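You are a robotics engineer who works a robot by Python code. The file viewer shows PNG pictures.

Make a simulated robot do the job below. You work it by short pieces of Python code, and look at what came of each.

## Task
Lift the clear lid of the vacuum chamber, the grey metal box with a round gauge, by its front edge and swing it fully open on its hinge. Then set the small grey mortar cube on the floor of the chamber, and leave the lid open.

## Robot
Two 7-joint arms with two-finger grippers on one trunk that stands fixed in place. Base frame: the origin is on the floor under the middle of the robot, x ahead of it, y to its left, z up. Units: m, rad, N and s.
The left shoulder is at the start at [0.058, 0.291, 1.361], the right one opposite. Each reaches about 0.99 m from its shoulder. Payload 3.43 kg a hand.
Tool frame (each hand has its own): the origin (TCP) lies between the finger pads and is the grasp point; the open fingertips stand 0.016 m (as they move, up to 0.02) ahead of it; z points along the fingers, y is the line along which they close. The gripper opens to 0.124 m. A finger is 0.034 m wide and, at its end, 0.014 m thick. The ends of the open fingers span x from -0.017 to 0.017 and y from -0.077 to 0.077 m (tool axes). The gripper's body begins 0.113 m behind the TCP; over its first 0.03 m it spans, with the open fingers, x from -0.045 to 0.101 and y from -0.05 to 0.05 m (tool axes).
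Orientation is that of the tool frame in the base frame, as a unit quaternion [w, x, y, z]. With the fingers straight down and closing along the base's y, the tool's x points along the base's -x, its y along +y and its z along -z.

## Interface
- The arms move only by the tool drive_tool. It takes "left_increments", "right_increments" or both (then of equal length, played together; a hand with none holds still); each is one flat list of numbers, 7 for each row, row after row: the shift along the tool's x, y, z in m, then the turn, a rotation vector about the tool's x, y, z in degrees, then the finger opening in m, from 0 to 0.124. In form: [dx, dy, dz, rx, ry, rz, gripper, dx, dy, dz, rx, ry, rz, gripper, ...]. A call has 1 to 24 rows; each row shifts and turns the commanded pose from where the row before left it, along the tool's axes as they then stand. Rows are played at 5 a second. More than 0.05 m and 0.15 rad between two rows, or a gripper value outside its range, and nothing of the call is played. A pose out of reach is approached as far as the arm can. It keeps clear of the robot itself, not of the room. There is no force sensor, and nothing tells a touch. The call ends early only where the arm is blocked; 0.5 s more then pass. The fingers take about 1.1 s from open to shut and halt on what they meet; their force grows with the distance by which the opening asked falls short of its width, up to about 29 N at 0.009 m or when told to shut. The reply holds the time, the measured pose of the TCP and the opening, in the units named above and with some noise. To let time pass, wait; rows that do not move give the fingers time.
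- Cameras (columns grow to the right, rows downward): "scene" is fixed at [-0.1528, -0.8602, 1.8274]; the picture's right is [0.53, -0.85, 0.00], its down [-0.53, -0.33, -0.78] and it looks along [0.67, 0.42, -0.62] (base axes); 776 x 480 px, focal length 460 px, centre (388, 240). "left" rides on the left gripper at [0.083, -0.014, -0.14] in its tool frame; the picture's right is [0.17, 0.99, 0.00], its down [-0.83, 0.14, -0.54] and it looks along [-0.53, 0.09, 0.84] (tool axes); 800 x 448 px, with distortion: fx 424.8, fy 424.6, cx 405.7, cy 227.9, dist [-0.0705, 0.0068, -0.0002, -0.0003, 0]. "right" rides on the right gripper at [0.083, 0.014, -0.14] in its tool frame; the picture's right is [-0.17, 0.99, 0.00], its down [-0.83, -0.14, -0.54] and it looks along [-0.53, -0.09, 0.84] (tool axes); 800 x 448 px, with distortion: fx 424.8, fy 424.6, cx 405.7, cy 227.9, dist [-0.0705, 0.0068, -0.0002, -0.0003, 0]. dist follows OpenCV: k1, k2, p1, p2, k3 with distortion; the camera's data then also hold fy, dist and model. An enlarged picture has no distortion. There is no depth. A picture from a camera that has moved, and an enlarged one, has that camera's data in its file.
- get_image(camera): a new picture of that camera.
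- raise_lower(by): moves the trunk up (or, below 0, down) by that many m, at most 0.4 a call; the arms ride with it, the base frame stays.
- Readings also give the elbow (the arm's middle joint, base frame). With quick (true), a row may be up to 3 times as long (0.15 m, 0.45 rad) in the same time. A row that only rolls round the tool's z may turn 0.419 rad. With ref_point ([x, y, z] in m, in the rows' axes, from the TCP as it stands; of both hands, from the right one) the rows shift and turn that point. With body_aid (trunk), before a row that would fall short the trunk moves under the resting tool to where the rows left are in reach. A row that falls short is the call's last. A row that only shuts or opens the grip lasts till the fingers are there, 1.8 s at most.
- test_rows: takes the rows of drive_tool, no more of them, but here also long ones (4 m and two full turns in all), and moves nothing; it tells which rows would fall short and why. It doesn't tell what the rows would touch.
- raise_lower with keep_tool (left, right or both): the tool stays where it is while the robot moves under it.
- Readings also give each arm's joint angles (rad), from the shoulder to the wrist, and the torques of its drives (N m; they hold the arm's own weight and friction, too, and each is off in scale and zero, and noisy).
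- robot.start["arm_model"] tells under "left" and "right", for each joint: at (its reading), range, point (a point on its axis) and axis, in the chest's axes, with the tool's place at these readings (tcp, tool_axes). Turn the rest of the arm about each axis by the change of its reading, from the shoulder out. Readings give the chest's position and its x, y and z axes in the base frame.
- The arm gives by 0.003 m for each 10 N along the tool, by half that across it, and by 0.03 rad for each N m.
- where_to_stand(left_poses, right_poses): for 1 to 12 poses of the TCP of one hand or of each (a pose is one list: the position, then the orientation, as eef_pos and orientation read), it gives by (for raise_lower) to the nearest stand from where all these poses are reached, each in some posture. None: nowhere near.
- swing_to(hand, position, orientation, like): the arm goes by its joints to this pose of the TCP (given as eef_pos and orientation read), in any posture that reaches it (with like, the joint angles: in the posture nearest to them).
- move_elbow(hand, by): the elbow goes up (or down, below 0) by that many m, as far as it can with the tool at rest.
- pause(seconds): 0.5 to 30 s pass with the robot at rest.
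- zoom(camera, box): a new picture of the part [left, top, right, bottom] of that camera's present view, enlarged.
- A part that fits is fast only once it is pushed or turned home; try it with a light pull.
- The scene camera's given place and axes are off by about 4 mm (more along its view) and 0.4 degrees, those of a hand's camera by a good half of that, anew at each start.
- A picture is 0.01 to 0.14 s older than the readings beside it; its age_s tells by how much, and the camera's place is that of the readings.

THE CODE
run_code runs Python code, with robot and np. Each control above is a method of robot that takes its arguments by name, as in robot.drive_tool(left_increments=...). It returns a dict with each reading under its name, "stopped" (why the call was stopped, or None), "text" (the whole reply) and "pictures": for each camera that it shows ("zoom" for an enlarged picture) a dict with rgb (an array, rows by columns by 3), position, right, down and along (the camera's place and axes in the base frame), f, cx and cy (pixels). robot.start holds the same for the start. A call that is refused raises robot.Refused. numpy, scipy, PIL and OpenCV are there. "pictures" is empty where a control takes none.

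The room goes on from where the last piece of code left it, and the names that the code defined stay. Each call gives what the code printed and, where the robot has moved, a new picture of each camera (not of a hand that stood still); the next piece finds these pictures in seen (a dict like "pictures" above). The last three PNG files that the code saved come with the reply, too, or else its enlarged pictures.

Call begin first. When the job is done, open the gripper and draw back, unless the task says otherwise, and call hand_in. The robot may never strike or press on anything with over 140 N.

Request:
begin()

```text
The code runs in /workdir/runs/start0.
time: 0.0
left_eef_pos: [0.5943, 0.2914, 1.275]
left_orientation: [0.001, -0.001, 1.0, 0.0]
left_finger_gap: 0.1242
left_joint angles: [2.669, 0.429, -2.159, 1.412, -1.461, 0.675, 2.393]
left_joint torques: [23.52, -4.04, 7.52, -4.12, -0.31, -0.17, -0.1]
left_elbow: [0.3419, 0.4279, 1.5879]
right_eef_pos: [0.2026, -0.2907, 1.5718]
right_orientation: [0.0, 0.0, 1.0, 0.0]
right_finger_gap: 0.1238
right_joint angles: [0.703, 2.539, 0.478, 1.878, 0.873, 2.011, -1.632]
right_joint torques: [1.49, 7.23, 3.51, -7.11, 0.08, 0.02, -0.02]
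right_elbow: [-0.021, -0.496, 1.676]
trunk travel left (down, up): [-0.511, 0.08]
chest position: [0.0395, -0.0005, 1.3684]
chest axes: [[0.9313, 0.0, -0.3643], [0.0, 1.0, 0.0], [0.3643, 0.0, 0.9313]]
at 0 s; pictures: scene, right, left
```

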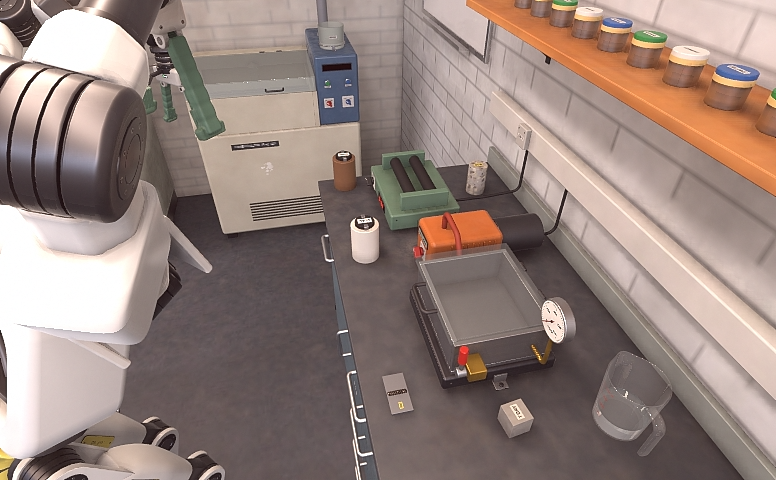

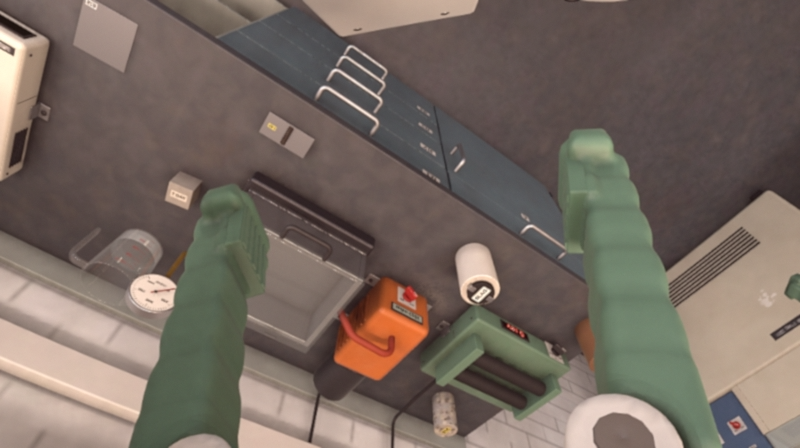

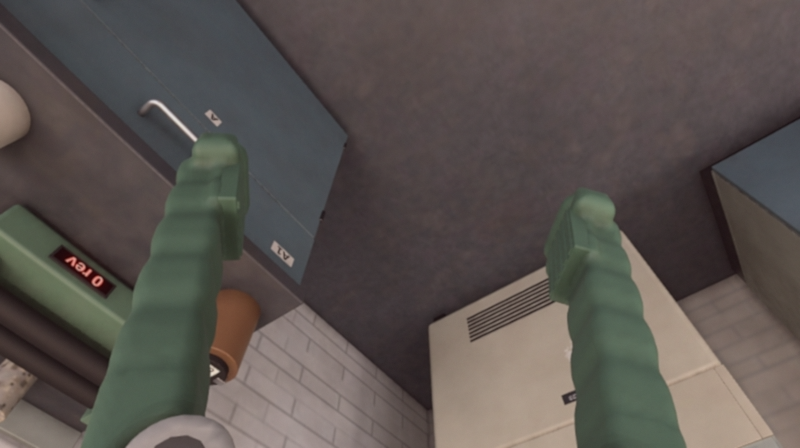

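```python
import numpy as np, cv2, json
from PIL import Image
print(robot.start.keys())
print(robot.start['arm_model'])
for k,v in robot.start['pictures'].items():
    print(k,{a:b for a,b in v.items() if a!='rgb'})
z1=robot.zoom(camera='scene',box=[390,220,610,440])
z2=robot.zoom(camera='right',box=[130,150,400,380])
print({a:b for a,b in z1['pictures']['zoom'].items() if a!='rgb'})
print(z1['text'])
```

```text
dict_keys(['stopped', 'text', 'time', 'left_eef_pos', 'left_orientation', 'left_finger_gap', 'left_joint angles', 'left_joint torques', 'left_elbow', 'right_eef_pos', 'right_orientation', 'right_finger_gap', 'right_joint angles', 'right_joint torques', 'right_elbow', 'trunk travel left (down, up)', 'chest position', 'chest axes', 'pictures', 'arm_model'])
{'left': {'at': [2.66948, 0.4297, -2.15827, 1.41145, -1.45997, 0.67527, 2.39285], 'range': [[-1.15192, 2.96706], [-0.40143, 2.56563], [-2.56563, 2.56563], [0.03491, 2.51327], [-1.46608, 1.46608], [-2.00713, 2.00713], [-3.00197, 3.00197]], 'point': [[0.02, 0.216, 0.0], [0.02, 0.291, 0.0], [0.0677, 0.3391, 0.0935], [0.2, 0.427, 0.3134], [0.4046, 0.2568, 0.3895], [0.4617, 0.291, 0.3445], [0.4817, 0.291, 0.2933]], 'axis': [[0.0, -1.0, 0.0], [-0.8906, 0.0, 0.4548], [-0.4134, -0.4166, -0.8096], [0.6363, 0.5038, -0.5842], [-0.3048, -0.5314, -0.7903], [-0.6339, 0.7325, -0.2481], [-0.3642, 0.0001, 0.9313]], 'slides': [False, False, False, False, False, False, False], 'tcp': [0.5509, 0.2909, 0.1164], 'tool_axes': [[-0.9313, 0.0, -0.3642], [0.0, 1.0, -0.0001], [0.3642, -0.0001, -0.9313]]}, 'right': {'at': [0.70284, 2.5398, 0.47909, 1.87832, 0.87336, 2.00992, -1.63153], 'range': [[-1.15192, 2.96706], [-0.40143, 2.56563], [-2.56563, 2.56563], [0.03491, 2.51327], [-1.46608, 1.46608], [-2.00713, 2.00713], [-3.00197, 3.00197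]], 'point': [[0.02, -0.2161, 0.0], [0.02, -0.291, 0.0], [-0.0415, -0.3563, 0.0726], [-0.1687, -0.4966, 0.2668], [-0.0025, -0.3636, 0.4437], [-0.0108, -0.291, 0.4771], [0.0092, -0.291, 0.4259]], 'axis': [[0.0, -1.0, 0.0], [-0.763, 0.0, -0.6464], [-0.5328, -0.5661, 0.629], [-0.6764, 0.7315, 0.0854], [-0.3539, -0.4245, 0.8334], [-0.9295, 0.0609, -0.3637], [0.3644, 0.0001, -0.9313]], 'slides': [False, False, False, False, False, False, False], 'tcp': [0.0785, -0.291, 0.249], 'tool_axes': [[-0.9313, 0.0001, -0.3644], [0.0001, 1.0, 0.0001], [0.3644, 0.0001, -0.9313]]}}
scene {'position': array([-0.1528, -0.8602,  1.8274]), 'right': array([ 0.5303, -0.8478,  0.    ]), 'down': array([-0.5257, -0.3288, -0.7845]), 'along': array([ 0.6651,  0.416 , -0.6201]), 'f': 460.0, 'cx': 388.0, 'cy': 240.0, 'age_s': 0.034}
right {'position': array([ 0.12  , -0.2757,  1.7118]), 'right': array([ 1.665e-01,  9.861e-01, -7.000e-04]), 'down': array([ 0.8304, -0.1399,  0.5394]), 'along': array([ 0.5317, -0.0903, -0.842 ]), 'f': 424.8, 'cx': 405.7, 'cy': 227.9, 'fy': 424.6, 'dist': array([-0.0705,  0.0068, -0.0002, -0.0003,  0.    ]), 'model': 'radial', 'age_s': 0.044}
left {'position': array([0.5139, 0.2777, 1.4166]), 'right': array([-1.668e-01,  9.860e-01, -5.000e-04]), 'down': array([0.83  , 0.1407, 0.5396]), 'along': array([ 0.5321,  0.0895, -0.8419]), 'f': 424.8, 'cx': 405.7, 'cy': 227.9, 'fy': 424.6, 'dist': array([-0.0705,  0.0068, -0.0002, -0.0003,  0.    ]), 'model': 'radial', 'age_s': 0.046}
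{'position': array([-0.1528, -0.8602,  1.8274]), 'right': array([ 0.5303, -0.8478,  0.    ]), 'down': array([-0.5257, -0.3288, -0.7845]), 'along': array([ 0.6651,  0.416 , -0.6201]), 'f': 1003.7, 'cx': 143.6, 'cy': 43.6, 'age_s': 0.034}
2.18 times; it has an f, cx and cy of its own
at 0 s; pictures: 002_zoom.png, 003_zoom.png
```

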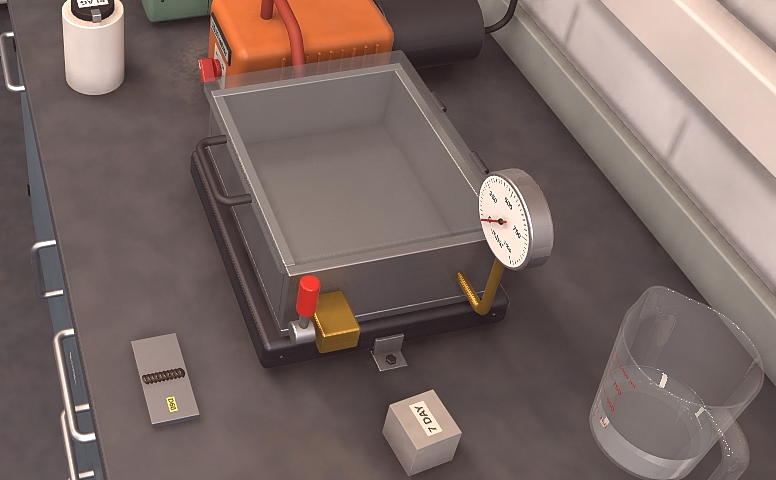

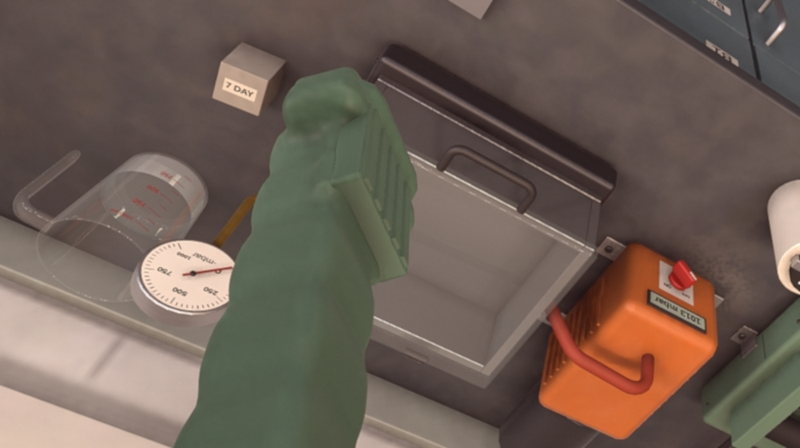

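```python
from scipy.spatial.transform import Rotation as Rot
def ray(c,u,v):
    if 'dist' in c and c.get('dist') is not None:
        K=np.array([[c['f'],0,c['cx']],[0,c.get('fy',c['f']),c['cy']],[0,0,1]])
        p=cv2.undistortPoints(np.array([[[u,v]]],float),K,np.array(c['dist'],float))[0,0]
    else:
        p=[(u-c['cx'])/c['f'],(v-c['cy'])/c['f']]
    d=np.array(c['right'])*p[0]+np.array(c['down'])*p[1]+np.array(c['along'])
    return np.array(c['position'],float),d/np.linalg.norm(d)
def tri(*obs):
    A=np.zeros((3,3));b=np.zeros(3);rs=[]
    for c,u,v in obs:
        o,d=ray(c,u,v);M=np.eye(3)-np.outer(d,d);A+=M;b+=M@o;rs.append((o,M))
    p=np.linalg.solve(A,b)
    return p,[round(float(np.linalg.norm(M@(p-o))),4) for o,M in rs]
def onz(c,u,v,z):
    o,d=ray(c,u,v);return o+d*(z-o[2])/d[2]
def proj(c,P):
    P=np.atleast_2d(P)-np.array(c['position'])
    X=np.stack([P@c['right'],P@c['down'],P@c['along']],1)
    K=np.array([[c['f'],0,c['cx']],[0,c.get('fy',c['f']),c['cy']],[0,0,1]])
    return cv2.projectPoints(X,np.zeros(3),np.zeros(3),K,np.array(c.get('dist',np.zeros(5)),float))[0][:,0]
np.set_printoptions(precision=4,suppress=True)
Z1=z1['pictures']['zoom'];Z2=z2['pictures']['zoom']
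print('gauge',tri((Z1,500,221),(Z2,193,273)))
print('cube label',tri((Z1,425,417),(Z2,240,90)))
print('handle L end',tri((Z1,226,138),(Z2,521,210)))
print('handle R end',tri((Z1,250,199),(Z2,441,167)))
print('rear left top',tri((Z1,400,65),(Z2,485,371)))
print('front left top',tri((Z1,212,96),(Z2,592,249)))
z3=robot.zoom(camera='scene',box=[400,240,520,340])
z4=robot.zoom(camera='scene',box=[440,300,560,400])
z5=robot.zoom(camera='right',box=[240,190,380,290])
```

```text
gauge (array([ 0.5399, -0.8088,  1.1385]), [0.0016, 0.0016])
cube label (array([ 0.4437, -0.8068,  0.9505]), [0.0018, 0.0018])
handle L end (array([ 0.5758, -0.5116,  1.0606]), [0.0001, 0.0001])
handle R end (array([ 0.5114, -0.5751,  1.0592]), [0.001, 0.001])
rear left top (array([ 0.8132, -0.6245,  1.0473]), [0.0006, 0.0006])
front left top (array([ 0.6492, -0.4554,  1.0433]), [0.002, 0.002])
at 0 s; pictures: 004_zoom.png, 005_zoom.png, 006_zoom.png
```

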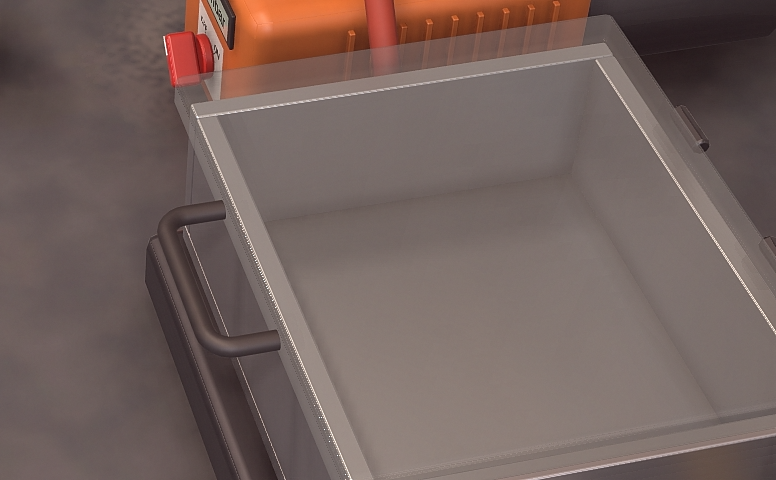

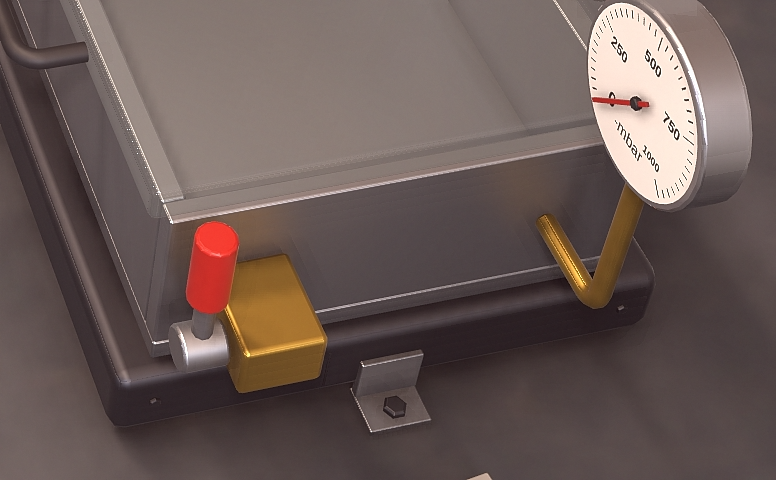

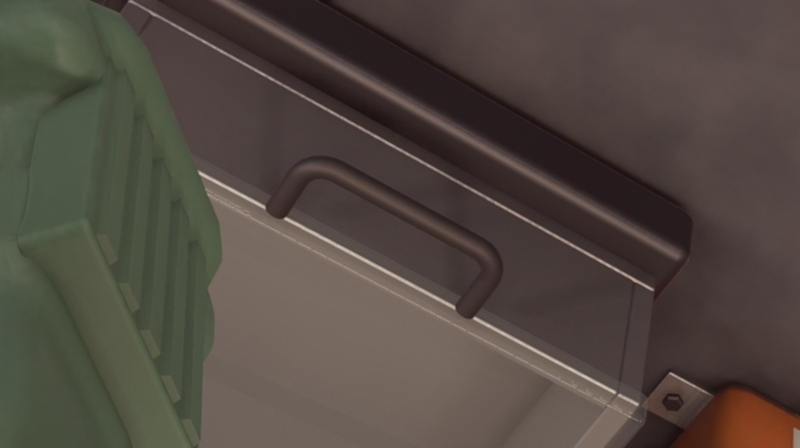

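```python
S=robot.start['pictures']['scene'];R0=robot.start['pictures']['right']
print('bracket',onz(S,501,385,0.9))
print('bench edge',onz(S,319,181,0.9),onz(S,378,478,0.9), 'back',onz(S,470,163,0.9),onz(S,740,478,0.9))
print('white jar top',tri((S,365,221),(R0,481,293)))
print('weld',tri((S,401,405),(R0,272,127)))
state={'last':robot.start}
def q2R(q): return Rot.from_quat([q[1],q[2],q[3],q[0]]).as_matrix()
def R2q(R):
    q=Rot.from_matrix(R).as_quat();return [float(q[3]),float(q[0]),float(q[1]),float(q[2])]
def pose(h='right'):
    r=state['last'];return np.array(r[h+'_eef_pos'],float),q2R(r[h+'_orientation'])
def mkrows(p0,R0_,wps,step=0.03,astep=0.1):
    rows=[];p,R=p0,R0_
    for p1,R1,g in wps:
        rv=Rot.from_matrix(R.T@R1).as_rotvec()
        n=max(1,int(np.ceil(np.linalg.norm(p1-p)/step-1e-6)),int(np.ceil(np.linalg.norm(rv)/astep-1e-6)))
        Rc=R
        for i in range(n):
            d=Rc.T@(p1-p)/n
            rows.append([*map(float,d),*map(float,np.degrees(rv/n)),float(g)])
            Rc=Rc@Rot.from_rotvec(rv/n).as_matrix()
        p,R=p1,R1
    return rows
def show(r,h='right'):
    print('t',r['time'],'stopped',r['stopped'],'pos',r[h+'_eef_pos'],'q',r[h+'_orientation'],'gap',r[h+'_finger_gap'])
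    print('  joints',r[h+'_joint angles'],'tq',r[h+'_joint torques'],'elbow',r[h+'_elbow'],'chest',r['chest position'])
def play(rows,h='right',**kw):
    for i in range(0,len(rows),24):
        r=robot.drive_tool(**{h+'_increments':[x for row in rows[i:i+24] for x in row]},**kw)
        state['last']=r
        if r['stopped']:
            print('STOPPED',r['text']);break
    show(r,h);return r
def test(rows,h='right'):
    r=robot.test_rows(**{h+'_increments':[x for row in rows for x in row]});print(r['text']);return r
def go(wps,h='right',step=0.03,astep=0.1,**kw):
    p,R=pose(h);r=play(mkrows(p,R,wps,step,astep),h,**kw)
    p2,R2=pose(h);print('  err',p2-wps[-1][0],np.degrees(Rot.from_matrix(R2@wps[-1][1].T).as_rotvec()));return r
def tgo(wps,h='right'):
    p,R=pose(h);return test(mkrows(p,R,wps,10,10),h)
def Rzx(z,x):
    z=np.array(z,float);z/=np.linalg.norm(z);x=np.array(x,float);x=x-z*(x@z);x/=np.linalg.norm(x)
    return np.stack([x,np.cross(z,x),z],1)
A=np.array([0.70,-0.714,0]);A/=np.linalg.norm(A);U=np.array([0,0,1.]);B=np.cross(U,A)
Rv=Rzx(-U,-A)
tgo([(np.array([0.42,-0.50,1.33]),Rv,0.124)])
```

```text
bracket [ 0.5204 -0.7489  0.9   ]
bench edge [1.0129 0.1848 0.9   ] [ 0.1921 -0.6213  0.9   ] back [ 1.4555 -0.2532  0.9   ] [ 0.5693 -1.2244  0.9   ]
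white jar top (array([ 0.7431, -0.2186,  1.0279]), [0.0016, 0.0016])
weld (array([ 0.3495, -0.5812,  0.9089]), [0.0014, 0.0014])
right hand would fall short: row 1 (row 1: joint 2, 6 at its end (1 is at the shoulder); short by 0.339 m and 0.698 rad; another posture of the arm reaches the last pose; with body_aid the robot looks for a place from which the rows are in reach)
at 0 s; pictures: scene
```

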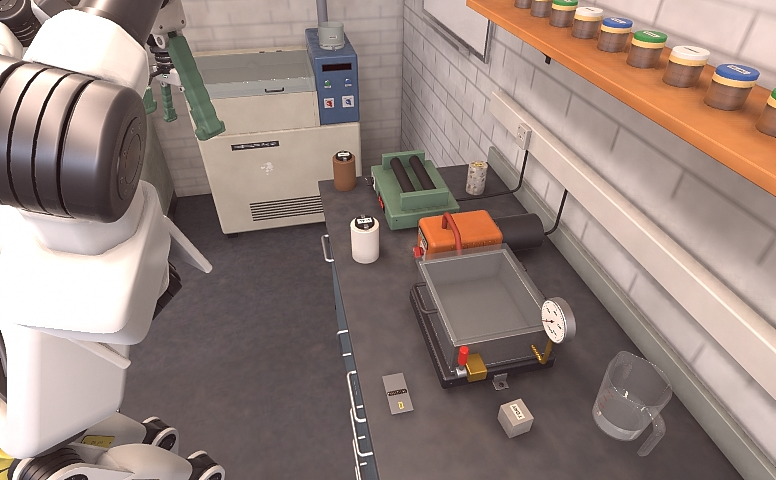

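```python
from scipy.optimize import least_squares
AM=robot.start['arm_model']
def chest():
    r=state['last'];return np.array(r['chest position'],float),np.array(r['chest axes'],float).T
def fk(q,h='right',ch=None,pts=False):
    m=AM[h];cp,cR=ch if ch is not None else chest()
    R=np.eye(3);t=np.zeros(3);P=[]
    for i in range(7):
        ax=np.array(m['axis'][i]);ax=ax/np.linalg.norm(ax);pt=np.array(m['point'][i])
        P.append(cp+cR@(R@pt+t))
        Ri=Rot.from_rotvec(ax*(q[i]-m['at'][i])).as_matrix()
        t=t+R@(pt-Ri@pt);R=R@Ri
    p=cp+cR@(R@np.array(m['tcp'])+t);Rt=cR@R@np.array(m['tool_axes']).T
    return (p,Rt,np.array(P)) if pts else (p,Rt)
def ik(p,R,q0,h='right',ch=None,wq=0.02,wm=0.0):
    rg=np.array(AM[h]['range']);mid=rg.mean(1);hw=(rg[:,1]-rg[:,0])/2
    q0=np.clip(q0,rg[:,0]+1e-3,rg[:,1]-1e-3)
    def f(q):
        pp,RR=fk(q,h,ch)
        return np.r_[(pp-p)*10,Rot.from_matrix(RR@R.T).as_rotvec()*3,wq*(q-q0),wm*((q-mid)/hw)**4]
    s=least_squares(f,q0,bounds=(rg[:,0],rg[:,1]),max_nfev=60)
    e=f(s.x);mar=np.min(np.minimum(s.x-rg[:,0],rg[:,1]-s.x))
    return s.x,np.linalg.norm(e[:3])/10,np.linalg.norm(e[3:6])/3,mar
def iks(p,R,n=14,h='right',ch=None):
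    rg=np.array(AM[h]['range']);rng=np.random.default_rng(0);out=[]
    for i in range(n):
        q,ep,er,mar=ik(p,R,rng.uniform(rg[:,0],rg[:,1]),h,ch,wq=0.0,wm=0.03)
        if ep<0.002 and er<0.01 and not any(np.abs(q-o[0]).max()<0.15 for o in out): out.append((q,mar))
    return out
print(fk(robot.start['right_joint angles']))
def Rgrip(pitch,side):
    z=A*np.cos(np.radians(pitch))-U*np.sin(np.radians(pitch));return Rzx(z,side*B)
import time
t0=time.time()
for name,p,R in [('view',np.array([0.42,-0.50,1.33]),Rv),('gripL',np.array([0.52,-0.52,1.06]),Rgrip(35,1)),('gripR',np.array([0.52,-0.52,1.06]),Rgrip(35,-1)),
                 ('endL',np.array([0.75,-0.75,1.33]),Rgrip(50,1)),('endR',np.array([0.75,-0.75,1.33]),Rgrip(50,-1))]:
    print(name)
    for q,mar in iks(p,R): print('  ',q,round(mar,2),fk(q,pts=True)[2][3])
print(time.time()-t0)
```

```text
(array([ 0.2034, -0.2921,  1.5717]), array([[-1.0001,  0.0007, -0.0003],
       [ 0.0007,  1.    ,  0.0003],
       [ 0.0003,  0.0002, -1.0001]]))
view
   [ 2.8735 -0.2424  1.8448  1.8719  1.2503  0.8481 -2.4187] 0.09 [ 0.2928 -0.2292  1.6613]
   [ 0.2559  2.4444  0.2441  1.8662 -1.2955  0.8336  2.9517] 0.05 [ 0.1241 -0.5326  1.6554]
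gripL
   [ 1.1533  1.221  -1.3745  2.2663  0.7822 -1.7217  2.7344] 0.25 [ 0.1761 -0.6422  1.2509]
   [-0.7565  2.5656  0.4547  2.2408 -1.4456 -0.8669 -0.5509] 0.0 [ 0.3691 -0.4892  1.4762]
   [ 0.5081  0.3424  0.2976  2.2505 -1.2262 -1.7592 -3.002 ] 0.0 [ 0.137  -0.4296  1.0093]
   [ 0.7767 -0.3502  0.3683  2.2445  1.3691 -0.8526  0.1594] 0.05 [ 0.2292 -0.1704  1.0369]
   [ 0.9295  1.1999 -1.0837  2.27    0.6276 -1.7131  2.775 ] 0.23 [ 0.1585 -0.6398  1.2283]
gripR
   [-0.756   2.5656  0.4538  2.241  -1.4446 -0.867   2.5902] 0.0 [ 0.3691 -0.4892  1.4763]
   [ 0.4622  0.9549 -0.323   2.277  -0.0285 -1.6983 -0.1802] 0.24 [ 0.109  -0.5997  1.1342]
   [ 0.8238  1.1794 -0.9408  2.2721  0.5397 -1.709  -0.3411] 0.24 [ 0.1495 -0.6373  1.2157]
   [ 0.7706 -0.3386  0.3555  2.2439  1.3823 -0.8554 -2.978 ] 0.02 [ 0.2279 -0.1743  1.0348]
endL
   [ 2.3771  0.2844  1.7689  0.5901  1.0037  0.3743 -0.3206] 0.46 [ 0.3879 -0.4297  1.5068]
   [ 1.7125  0.5832 -0.0754  0.8849  0.2295 -1.5853  1.6524] 0.42 [ 0.3794 -0.5014  1.3184]
   [-0.5934  2.5591  0.4467  0.6196 -0.9706  0.3984 -2.218 ] 0.01 [ 0.3452 -0.4915  1.5243]
   [ 2.3052  0.6431 -1.3572  0.2245 -1.2269 -0.5623 -3.002 ] 0.0 [ 0.3613 -0.4972  1.483 ]
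   [ 2.4256  0.5935 -2.2615  0.3803 -1.175   0.1619 -2.5423] 0.29 [ 0.3624 -0.4862  1.4972]
   [ 1.8853  0.4569 -0.0455  0.6052  0.9849 -1.3774  0.9052] 0.48 [ 0.4053 -0.4599  1.3729]
   [ 1.7592  0.5444 -0.1162  0.8088  0.5913 -1.5483  1.3255] 0.46 [ 0.3894 -0.4876  1.3317]
endR
   [ 2.4027  0.5869 -2.1714  0.3242 -1.1999  0.1057  0.5335] 0.27 [ 0.3665 -0.4826  1.4933]
   [ 1.8851  0.457  -0.0458  0.6054  0.9859 -1.3779 -2.2374] 0.48 [ 0.4053 -0.46    1.3729]
   [ 1.9159  0.7054 -0.243   0.626  -0.9596 -1.4008 -0.3769] 0.51 [ 0.3568 -0.5351  1.384 ]
   [ 1.783   0.5274 -0.118   0.7697  0.6991 -1.5244 -1.921 ] 0.48 [ 0.3933 -0.4819  1.3391]
   [-0.6142  2.5509  0.5238  0.5826 -1.0171  0.3597  0.8637] 0.01 [ 0.3475 -0.4924  1.519 ]
   [2.4761 0.2599 2.065  0.7586 0.7263 0.5341 2.5083] 0.49 [ 0.3799 -0.4177  1.5331]
16.249797344207764
at 0 s; pictures: none, as the robot has not moved
```

```python
def W(a,b,z): return A*a+B*b+U*z
def ABZ(p): return np.array([p@A,p@B,p[2]])
print(ABZ(np.array([0.5436,-0.543,1.06])))
pv=W(0.66,0.0,1.30);Rv=Rgrip(50,-1)
for q,mar in iks(pv,Rv,10): print('  ',q,round(mar,2),fk(q,pts=True)[2][3])
```

```text
[0.7683 0.008  1.06  ]
   [ 0.16    2.4789  0.5244  2.3999 -1.3018  0.0555  2.0643] 0.09 [ 0.1514 -0.5155  1.6614]
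at 0 s; pictures: none, as the robot has not moved
```

```python
qs=np.array([0.82,1.18,-0.94,2.27,0.54,-1.71,-0.34])
for a,b,z,pt in [(0.70,0,1.15,35),(0.70,0,1.15,25),(0.72,0,1.2,35),(0.75,0,1.2,40),(0.75,0,1.25,40),(0.8,0,1.25,45),(0.66,0,1.10,25),(0.68,0,1.10,30),(0.73,0,1.06,25),(0.73,0,1.06,35),(0.73,0,1.06,45)]:
    q,ep,er,mar=ik(W(a,b,z),Rgrip(pt,-1),qs,wq=0.005,wm=0.03);print((a,b,z,pt),q,round(ep,4),round(er,3),round(mar,2),fk(q,pts=True)[2][3])
```

```text
(0.7, 0, 1.15, 35) [ 0.9419  1.2095 -0.8744  2.4671  0.5785 -1.9635 -0.4692] 0.0001 0.0 0.04 [ 0.1611 -0.6427  1.2383]
(0.7, 0, 1.15, 25) [ 0.9661  1.2531 -0.9427  2.4843  0.1233 -1.9053  0.0118] 0.0001 0.0 0.03 [ 0.1547 -0.6489  1.2516]
(0.72, 0, 1.2, 35) [ 0.64    0.7522 -0.0583  2.4406  0.0704 -2.0071 -0.7054] 0.0047 0.018 0.0 [ 0.1635 -0.553   1.0974]
(0.75, 0, 1.2, 40) [ 0.7093  0.5826  0.0911  2.3297  0.0031 -2.0071 -0.8856] 0.0059 0.023 0.0 [ 0.1938 -0.5057  1.0699]
(0.75, 0, 1.25, 40) [ 0.7813  0.5653  0.1349  2.3328  0.0008 -2.0071 -0.9698] 0.0214 0.084 0.0 [ 0.2154 -0.5013  1.0777]
(0.8, 0, 1.25, 45) [ 0.9126  0.5194  0.1789  2.1382  0.0004 -2.0071 -1.0895] 0.0182 0.069 0.0 [ 0.2554 -0.4875  1.0933]
(0.66, 0, 1.1, 25) [ 0.893   1.1752 -0.9819  2.5016 -0.1835 -1.9766  0.3541] 0.0001 0.0 0.01 [ 0.1595 -0.6363  1.22  ]
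(0.68, 0, 1.1, 30) [ 0.9002  1.2222 -0.9827  2.4691  0.1315 -1.8866  0.0699] 0.0001 0.0 0.04 [ 0.1523 -0.644   1.2349]
(0.73, 0, 1.06, 25) [ 1.0236  1.2461 -1.1466  2.2922 -0.1959 -1.7284  0.4539] 0.0 0.0 0.22 [ 0.1597 -0.6468  1.2494]
(0.73, 0, 1.06, 35) [ 0.7239  1.1805 -0.8262  2.2971  0.4582 -1.7056 -0.2948] 0.0 0.0 0.22 [ 0.1364 -0.6383  1.2107]
(0.73, 0, 1.06, 45) [ 0.4681  0.8227 -0.2439  2.2685  0.4347 -1.8059 -0.7713] 0.0 0.0 0.2 [ 0.1145 -0.5683  1.0979]
at 0 s; pictures: none, as the robot has not moved
```

```python
r=robot.raise_lower(by=0.08);state['last']=r;print(r['text'])
for a,b,z,pt in [(0.70,0,1.15,35),(0.70,0,1.15,25),(0.72,0,1.2,35),(0.75,0,1.2,40),(0.75,0,1.25,40),(0.8,0,1.25,45),(0.66,0,1.10,25),(0.68,0,1.10,30),(0.73,0,1.06,25),(0.73,0,1.06,35),(0.73,0,1.06,45)]:
    q,ep,er,mar=ik(W(a,b,z),Rgrip(pt,-1),qs,wq=0.005,wm=0.03);print((a,b,z,pt),q,round(ep,4),round(er,3),round(mar,2),fk(q,pts=True)[2][3])
```

```text
time: 1.6
left_eef_pos: [0.5969, 0.2913, 1.3534]
left_orientation: [0.0, -0.001, 1.0, -0.001]
left_finger_gap: 0.1242
left_joint angles: [2.342, 0.279, -2.272, 1.101, -1.459, 0.768, 2.208]
left_joint torques: [25.19, -3.37, 4.73, -4.21, -0.31, -0.16, -0.13]
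left_elbow: [0.3156, 0.3735, 1.6564]
right_eef_pos: [0.1675, -0.2909, 1.6615]
right_orientation: [0.04, 0.0, 0.999, 0.002]
right_finger_gap: 0.1238
right_joint angles: [0.428, 2.562, 0.468, 1.84, 1.065, 2.011, -1.487]
right_joint torques: [2.41, 7.09, 3.67, -7.25, 0.09, 0.08, -0.03]
right_elbow: [-0.0673, -0.4906, 1.7658]
trunk travel left (down, up): [-0.591, 0.0]
chest position: [-0.013, 0.0007, 1.4468]
chest axes: [[0.9926, 0.0, -0.1216], [0.0, 1.0, -0.0002], [0.1216, 0.0002, 0.9926]]
the right hand was carried 0.035 m aside
(0.7, 0, 1.15, 35) [ 0.5487  1.0687 -0.8006  2.2361  0.359  -1.7525 -0.3017] 0.0 0.0 0.25 [ 0.1122 -0.6165  1.2668]
(0.7, 0, 1.15, 25) [ 0.8763  1.1623 -1.2186  2.2347 -0.0834 -1.7595  0.3222] 0.0 0.0 0.25 [ 0.1385 -0.6315  1.3206]
(0.72, 0, 1.2, 35) [ 0.4833  0.9736 -0.5214  2.2405  0.3427 -1.8079 -0.525 ] 0.0 0.0 0.2 [ 0.114  -0.5995  1.2396]
(0.75, 0, 1.2, 40) [ 0.4276  0.7517 -0.2174  2.1401  0.2557 -1.8016 -0.7687] 0.0 0.0 0.21 [ 0.1227 -0.5481  1.1814]
(0.75, 0, 1.25, 40) [ 0.5214  0.6977 -0.1393  2.1657  0.1819 -1.9127 -0.8372] 0.0 0.0 0.09 [ 0.1519 -0.5341  1.1826]
(0.8, 0, 1.25, 45) [ 0.6159  0.572   0.0022  1.9799  0.1308 -1.8818 -1.0094] 0.0 0.0 0.13 [ 0.1885 -0.4987  1.1749]
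(0.66, 0, 1.1, 25) [ 0.9183  1.0932 -1.3904  2.2253 -0.2819 -1.8363  0.6337] 0.0 0.0 0.17 [ 0.1573 -0.6175  1.3054]
(0.68, 0, 1.1, 30) [ 0.8061  1.1271 -1.2378  2.2041 -0.0277 -1.7291  0.3234] 0.0 0.0 0.28 [ 0.1366 -0.6248  1.302 ]
(0.73, 0, 1.06, 25) [ 1.0909  1.093  -1.5821  1.9966 -0.3831 -1.6105  0.8097] 0.0 0.0 0.4 [ 0.1759 -0.6173  1.3279]
(0.73, 0, 1.06, 35) [ 0.6017  1.0627 -1.0476  2.0182  0.4572 -1.5355 -0.2198] 0.0 0.0 0.47 [ 0.1187 -0.613   1.2644]
(0.73, 0, 1.06, 45) [ 0.2693  0.7501 -0.3803  2.0063  0.4381 -1.5773 -0.7214] 0.0 0.0 0.43 [ 0.0788 -0.544   1.1624]
at 2 s; pictures: scene, right, left
```

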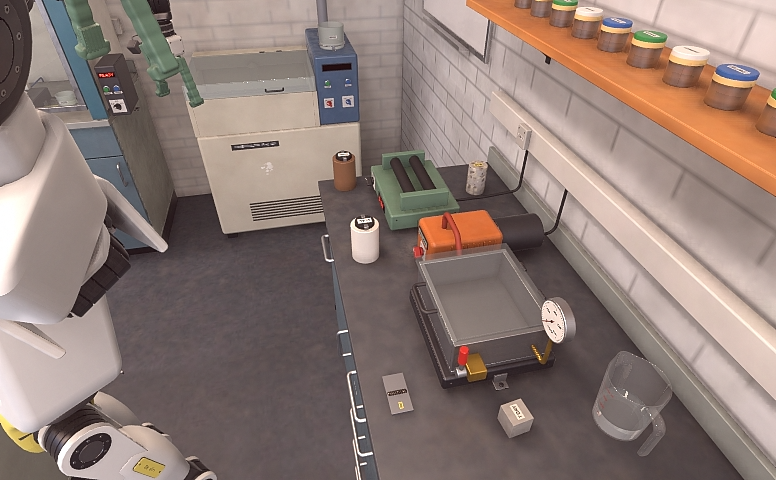

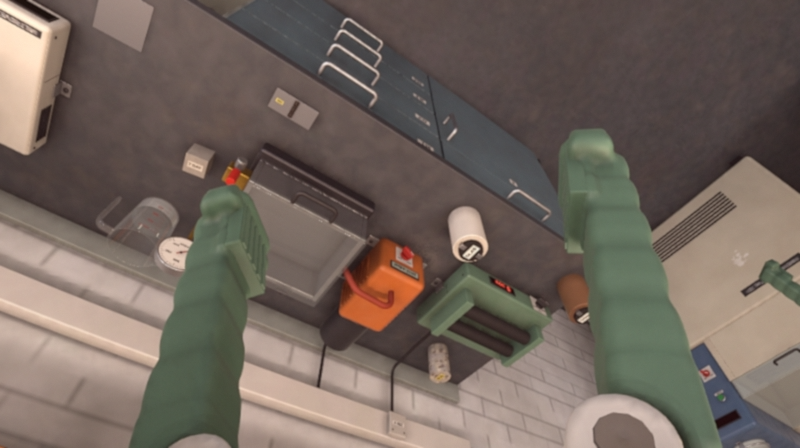

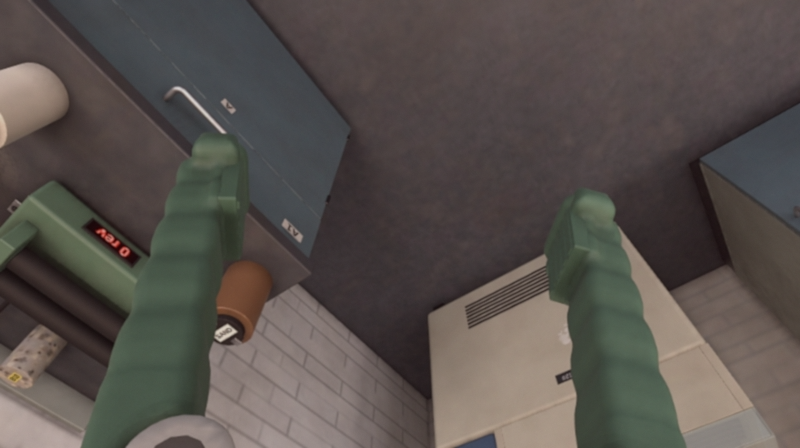

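```python
R1=seen['right']
pv=W(0.72,0,1.22);Rv=Rgrip(30,-1)
q,ep,er,mar=ik(pv,Rv,qs,wq=0.005,wm=0.03);print(q,ep,er,mar)
r=robot.swing_to(hand='right',position=pv.tolist(),orientation=R2q(Rv),like=q.tolist());state['last']=r;print(r['text'])
```

```text
[ 0.6253  1.0913 -0.7323  2.2715  0.3323 -1.8066 -0.3729] 4.194914760431802e-05 9.39573190302113e-05 0.20057607209824502
time: 9.4
left_eef_pos: [0.5954, 0.2911, 1.3557]
left_orientation: [0.002, 0.0, 1.0, 0.0]
left_finger_gap: 0.1242
left_joint angles: [2.335, 0.278, -2.274, 1.096, -1.457, 0.77, 2.206]
left_joint torques: [26.1, -2.79, 5.45, -4.79, -0.43, -0.12, -0.22]
left_elbow: [0.3169, 0.3736, 1.6573]
right_eef_pos: [0.5041, -0.5133, 1.2195]
right_orientation: [0.19, -0.326, 0.802, -0.462]
right_finger_gap: 0.1238
right_joint angles: [0.599, 1.068, -0.696, 2.258, 0.302, -1.801, -0.372]
right_joint torques: [14.76, 13.04, 9.56, 4.37, 0.83, 0.3, -0.03]
right_elbow: [0.1208, -0.616, 1.2802]
trunk travel left (down, up): [-0.591, 0.0]
chest position: [-0.0191, 0.0017, 1.4482]
chest axes: [[0.9937, 0.0, -0.1121], [0.0, 1.0, 0.0], [0.1121, 0.0, 0.9937]]
at 9 s; pictures: scene, right, left
```

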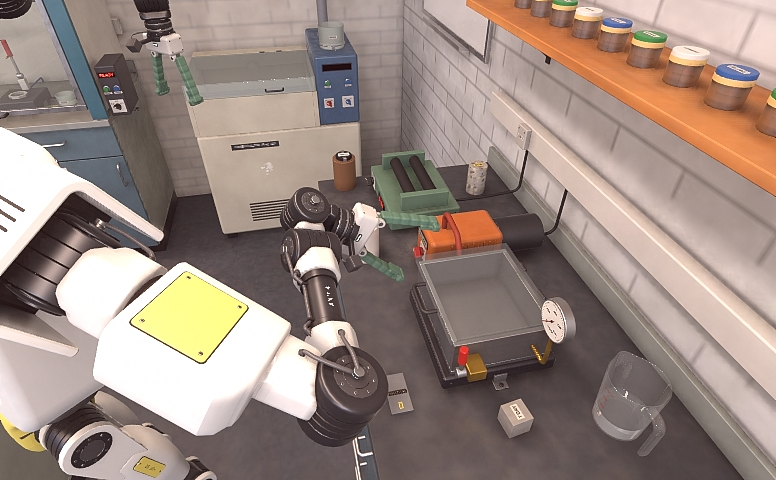

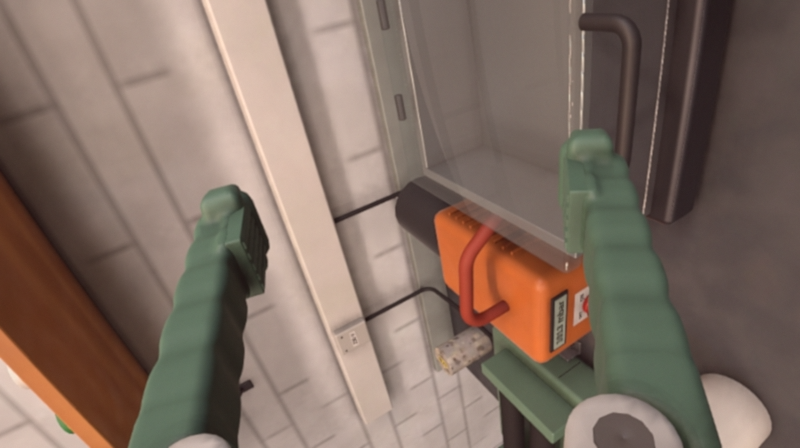

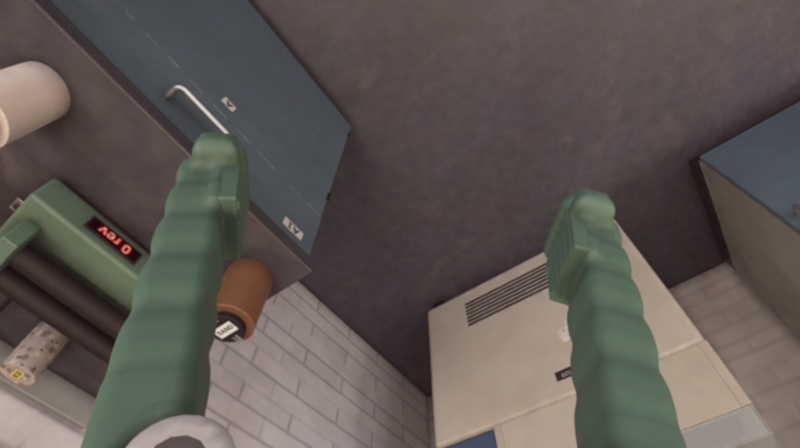

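```python
V1=seen['right']
Z3=z3['pictures']['zoom'];Z4=z4['pictures']['zoom'];Z5=z5['pictures']['zoom']
zh=robot.zoom(camera='scene',box=[500,230,580,330])['pictures']['zoom']
Rv2=Rot.from_rotvec(U*np.radians(-18)).as_matrix()@Rgrip(35,-1)
wp=[(W(0.72,-0.05,1.20),Rv2,0.124)]
tgo(wp)
r=go(wp)
```

```text
right hand would fall short: row 1 (row 1: the arm would meet the robot's body; short by 0.034 m and 0.192 rad; no clear posture reaches the last pose from here; it does with the tool turned by [0.122, 0.175, -0.157] rad about the base axes; with body_aid the robot looks for a place from which the rows are in reach)
t 10.1 stopped None pos [0.4895, -0.5278, 1.2117] q [0.158, -0.279, 0.829, -0.459] gap 0.1238
  joints [0.614, 1.056, -0.702, 2.234, 0.291, -1.899, -0.305] tq [15.21, 12.53, 9.74, 3.89, 0.74, 0.38, -0.02] elbow [0.122, -0.6165, 1.2775] chest [-0.0191, 0.0017, 1.4482]
  err [0.0212 0.0213 0.0117] [-2.4227 -1.9031 10.9427]
at 10 s; pictures: scene, right, 013_zoom.png
```

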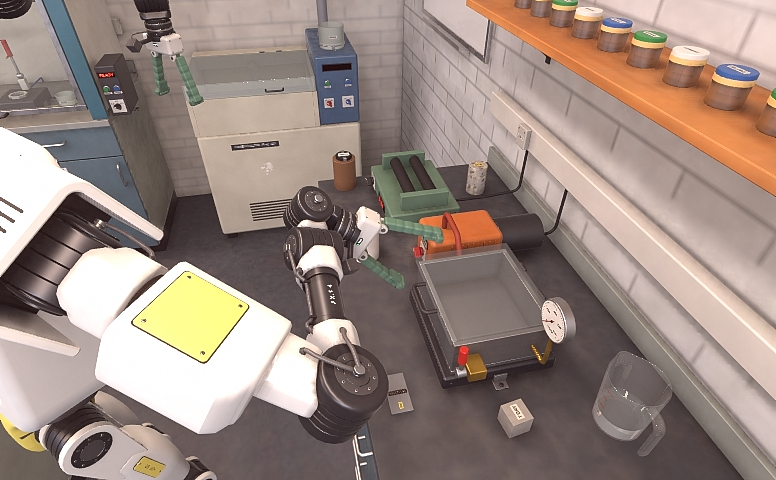

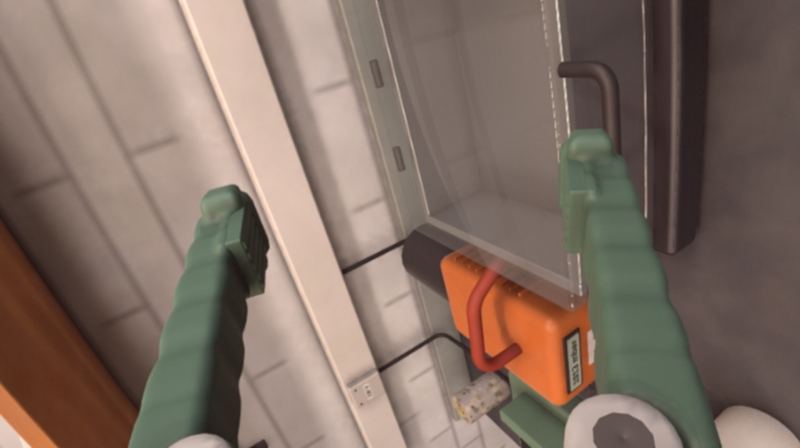

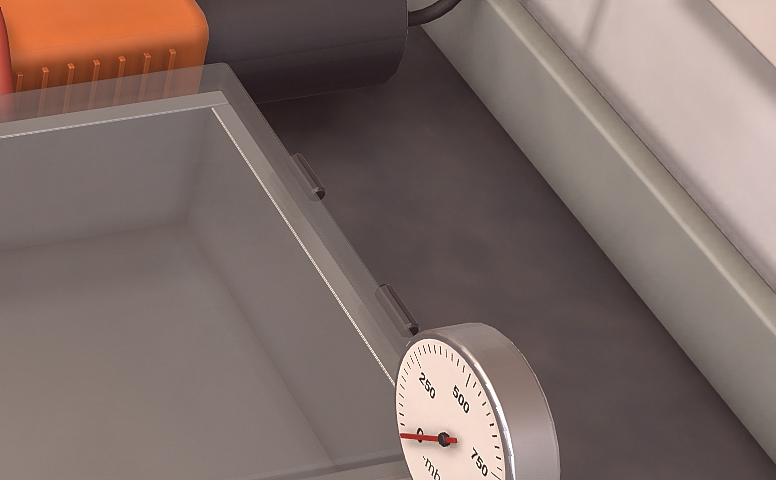

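```python
V2=seen['right']
za=robot.zoom(camera='right',box=[300,30,480,240])['pictures']['zoom']
zb=robot.zoom(camera='right',box=[520,30,680,160])['pictures']['zoom']
for nm,ob in [('hingeL',[(zh,308,175),(V2,398,158),(V1,400,107)]),('hingeR',[(zh,397,309),(V2,377,73),(V1,383,14)]),
   ('handle R end',[(Z3,278,340),(V2,561,69),(V1,582,21),(Z5,276,211)])]:
    p,e=tri(*ob);print(nm,ABZ(p),e)
```

```text
hingeL [1.0239 0.0596 1.0625] [0.0018, 0.0011, 0.0013]
hingeR [ 1.0241 -0.0395  1.0617] [0.0023, 0.0009, 0.0014]
handle R end [ 0.77   -0.0374  1.063 ] [0.0031, 0.002, 0.0019, 0.001]
at 10 s; pictures: 017_zoom.png, 018_zoom.png
```

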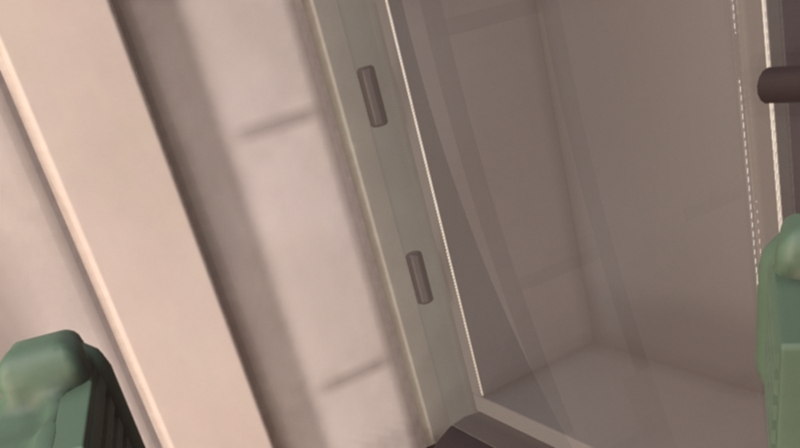

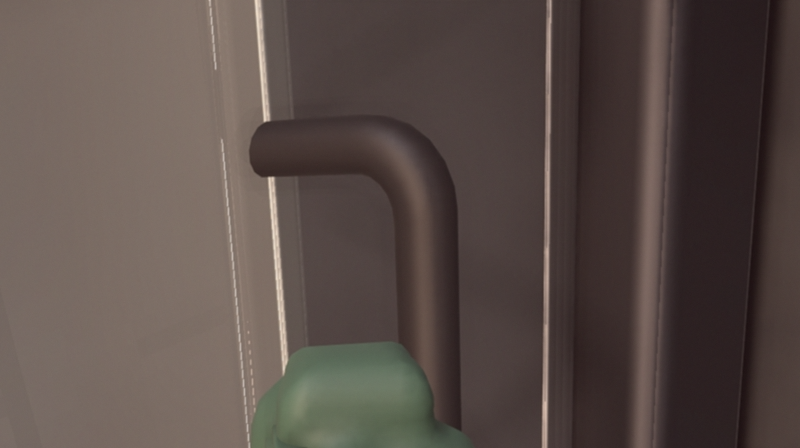

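```python
def triline(*obs):
    M=[];y=[]
    for c,u,v in obs:
        o,d=ray(c,u,v);o=ABZ(o);d=ABZ(d);n=np.array([-d[2],d[0]]);n/=np.linalg.norm(n)
        M.append(n);y.append(n@o[[0,2]])
    M=np.array(M);y=np.array(y);s=np.linalg.lstsq(M,y,rcond=None)[0];return s,M@s-y
print('bar',triline((Z3,172,250),(Z3,198,316),(zb,427,220),(zb,430,330),(V1,630,60),(V1,626,130),(Z5,350,177),(Z5,470,240)))
print('shelf low front edge',triline((S,600,89),(S,760,184),(V1,10,312),(V1,90,415)))
print('shelf back',triline((S,650,40),(V1,50,257),(V1,130,385)))
for nm,ob in [('hingeL',[(zh,308,175),(za,420,277)]),('hingeR',[(zh,397,309),(za,372,96)]),('gauge',[(Z1,500,221),(Z2,193,273)]),
 ('floor RL corner',[(Z3,572,175),(za,592,345)]),('inner top RL',[(Z3,597,60),(za,483,397)]),('Lend',[(Z3,224,210),(Z5,465,312)])]:
    p,e=tri(*ob);print(nm,ABZ(p),e)
print(ABZ(onz(Z4,162,203,1.05)),ABZ(onz(Z3,192,105,1.05)),ABZ(onz(Z3,605,44,1.05)))
```

```text
bar (array([0.7328, 1.0698]), array([ 0.0002, -0.0003, -0.0012, -0.001 , -0.0015, -0.0003,  0.0014,
        0.0027]))
shelf low front edge (array([1.0701, 1.5218]), array([ 0.0022, -0.0023,  0.0049, -0.0048]))
shelf back (array([1.2903, 1.5478]), array([-0.0005,  0.011 , -0.0106]))
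hingeL [1.0243 0.0599 1.0612] [0.0012, 0.0012]
hingeR [ 1.0237 -0.0401  1.0618] [0.0019, 0.0019]
gauge [ 0.9555 -0.1807  1.1385] [0.0016, 0.0016]
floor RL corner [1.0053 0.1361 0.9646] [0.0032, 0.0032]
inner top RL [1.0064 0.1364 1.0486] [0.002, 0.002]
Lend [0.7692 0.053  1.06  ] [0.0012, 0.0012]
[ 0.7781 -0.1231  1.05  ] [0.7774 0.1434 1.05  ] [1.0144 0.1439 1.05  ]
at 10 s; pictures: none, as the robot has not moved
```

```python
def safe_go(wps,h='right',**kw):
    p,R=pose(h);rows=mkrows(p,R,wps,kw.get('step',0.03),kw.get('astep',0.1))
    t=robot.test_rows(**{h+'_increments':[x for row in (rows if len(rows)<=24 else mkrows(p,R,wps,10,10)) for x in row]})
    print('TEST:',t['text'])
    if 'short' in t['text'] and 'would fall short' in t['text']: return None
    return go(wps,h,**kw)
Rg=Rgrip(25,-1);bar=W(0.734,0.009,1.065)
r=safe_go([(W(0.70,0.009,1.14),Rg,0.06),(bar-0.05*Rg[:,2],Rg,0.06)],step=0.02,astep=0.07)
```

```text
TEST: every row is in reach
t 11.8 stopped None pos [0.4898, -0.4859, 1.0875] q [0.202, -0.321, 0.779, -0.499] gap 0.0599
  joints [0.883, 1.061, -1.309, 2.112, -0.408, -1.754, 0.698] tq [15.24, 9.95, 9.4, 4.48, 0.82, -0.66, -0.06] elbow [0.1573, -0.6108, 1.2959] chest [-0.0188, 0.0017, 1.4482]
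  err [ 0.0012 -0.0004  0.0014] [-0.335   0.1242  0.1509]
at 12 s; pictures: scene, right
```

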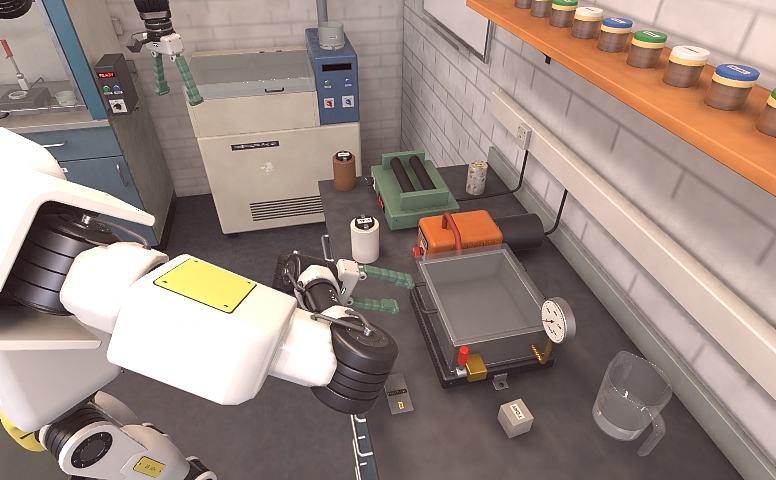

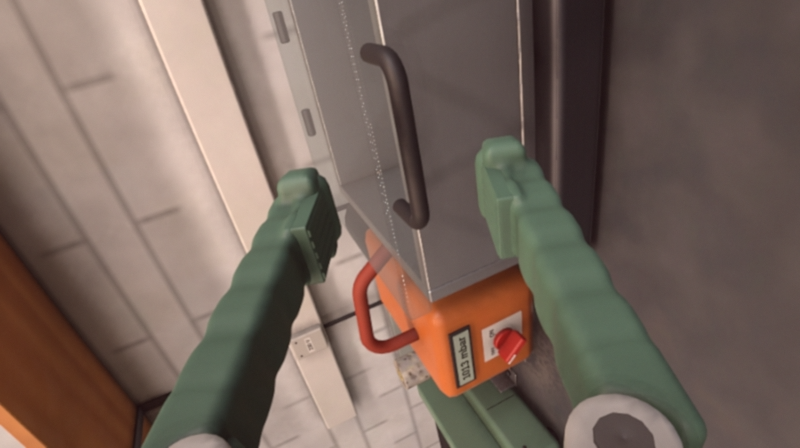

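```python
V3=seen['right']
zc=robot.zoom(camera='right',box=[250,0,500,250])['pictures']['zoom']
print('bar hand only',triline((zb,427,220),(zb,430,330),(V1,630,60),(V1,626,130),(V3,400,95),(V3,416,190)))
for nm,ob in [('hingeL',[(zh,308,175),(za,420,277),(V3,308,122)]),('hingeR',[(zh,397,309),(za,372,96),(V3,280,27)]),('Rend',[(zb,262,149),(V3,369,53)]),('Lend',[(Z3,224,210),(Z5,465,312),(V3,400,207)])]:
    p,e=tri(*ob);print(nm,ABZ(p),e)
q=np.array(state['last']['right_joint angles'])
for th in range(0,131,10):
    t=np.radians(th);p=W(1.024-0.29*np.cos(t),0.009,1.062+0.29*np.sin(t));pt=25+10*min(th,100)/100
    q,ep,er,mar=ik(p,Rgrip(pt,-1),q,wq=0.01,wm=0.03);print(th,q,round(ep,4),round(er,3),round(mar,2),ABZ(fk(q,pts=True)[2][3]),ABZ(fk(q,pts=True)[2][5]))
```

```text
bar hand only (array([0.7406, 1.0605]), array([-0.0004, -0.0002, -0.0004,  0.0009,  0.0001, -0.    ]))
hingeL [1.0242 0.0599 1.0613] [0.0012, 0.0011, 0.0001]
hingeR [ 1.0237 -0.0399  1.062 ] [0.0021, 0.0017, 0.0005]
Rend [ 0.7759 -0.0358  1.0595] [0.0002, 0.0002]
Lend [0.7688 0.0526 1.0611] [0.0014, 0.001, 0.0004]
0 [ 1.032   1.0598 -1.471   1.9533 -0.506  -1.599   0.8608] 0.0 0.0 0.41 [ 0.5574 -0.3018  1.3176] [0.512  0.0089 1.1655]
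10 [ 0.8094  1.1031 -1.1087  2.0503 -0.3211 -1.617   0.4888] 0.0 0.0 0.39 [ 0.5405 -0.3341  1.3025] [0.5182 0.0089 1.2197]
20 [ 0.599   1.0665 -0.7416  2.0977 -0.146  -1.6291  0.1073] 0.0 0.0 0.38 [ 0.5221 -0.347   1.2759] [0.5332 0.0089 1.2723]
30 [ 0.4962  0.9547 -0.4367  2.0944 -0.0713 -1.6433 -0.2169] 0.0 0.0 0.36 [ 0.506  -0.3345  1.2404] [0.5566 0.0089 1.3219]
40 [ 0.5199  0.8285 -0.2392  2.0428 -0.0657 -1.6536 -0.466 ] 0.0 0.0 0.35 [ 0.4998 -0.3011  1.2144] [0.5876 0.0089 1.3671]
50 [ 0.6115  0.7348 -0.1245  1.9468 -0.0852 -1.6481 -0.6422] 0.0 0.0 0.36 [ 0.5055 -0.2619  1.2082] [0.6254 0.0089 1.4066]
60 [ 0.7282  0.6806 -0.0644  1.8113 -0.1148 -1.6179 -0.7552] 0.0 0.0 0.39 [ 0.5188 -0.2277  1.2193] [0.669  0.0089 1.4393]
70 [ 0.8532  0.6585 -0.0453  1.6394 -0.1546 -1.5584 -0.8133] 0.0 0.0 0.45 [ 0.5354 -0.2019  1.2423] [0.7171 0.0089 1.4643]
80 [ 0.9856  0.6604 -0.0683  1.4303 -0.1994 -1.4671 -0.8276] 0.0 0.0 0.54 [ 0.5528 -0.1841  1.2744] [0.7682 0.0089 1.481 ]
90 [ 1.133   0.6714 -0.1408  1.1761 -0.2212 -1.3395 -0.832 ] 0.0 0.0 0.67 [ 0.5688 -0.17    1.314 ] [0.8209 0.0089 1.4889]
100 [ 1.3119  0.6594 -0.2519  0.8459 -0.1887 -1.1639 -0.8782] 0.0 0.0 0.81 [ 0.5806 -0.1487  1.3627] [0.8737 0.0089 1.4881]
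110 [ 1.6244  0.5428 -0.3381  0.1974 -0.0026 -0.8001 -1.1153] 0.0027 0.005 0.16 [ 0.5781 -0.0945  1.4564] [0.9194 0.0077 1.474 ]
120 [ 1.5859  0.5579 -0.3094  0.175  -0.0003 -0.6877 -1.1261] 0.0384 0.059 0.14 [ 0.58   -0.1008  1.4441] [ 0.9242 -0.0073  1.4429]
130 [ 1.5323  0.5716 -0.2807  0.1742 -0.0002 -0.6    -1.1262] 0.0741 0.098 0.14 [ 0.5812 -0.1071  1.427 ] [ 0.9265 -0.0195  1.4098]
at 12 s; pictures: 022_zoom.png
```

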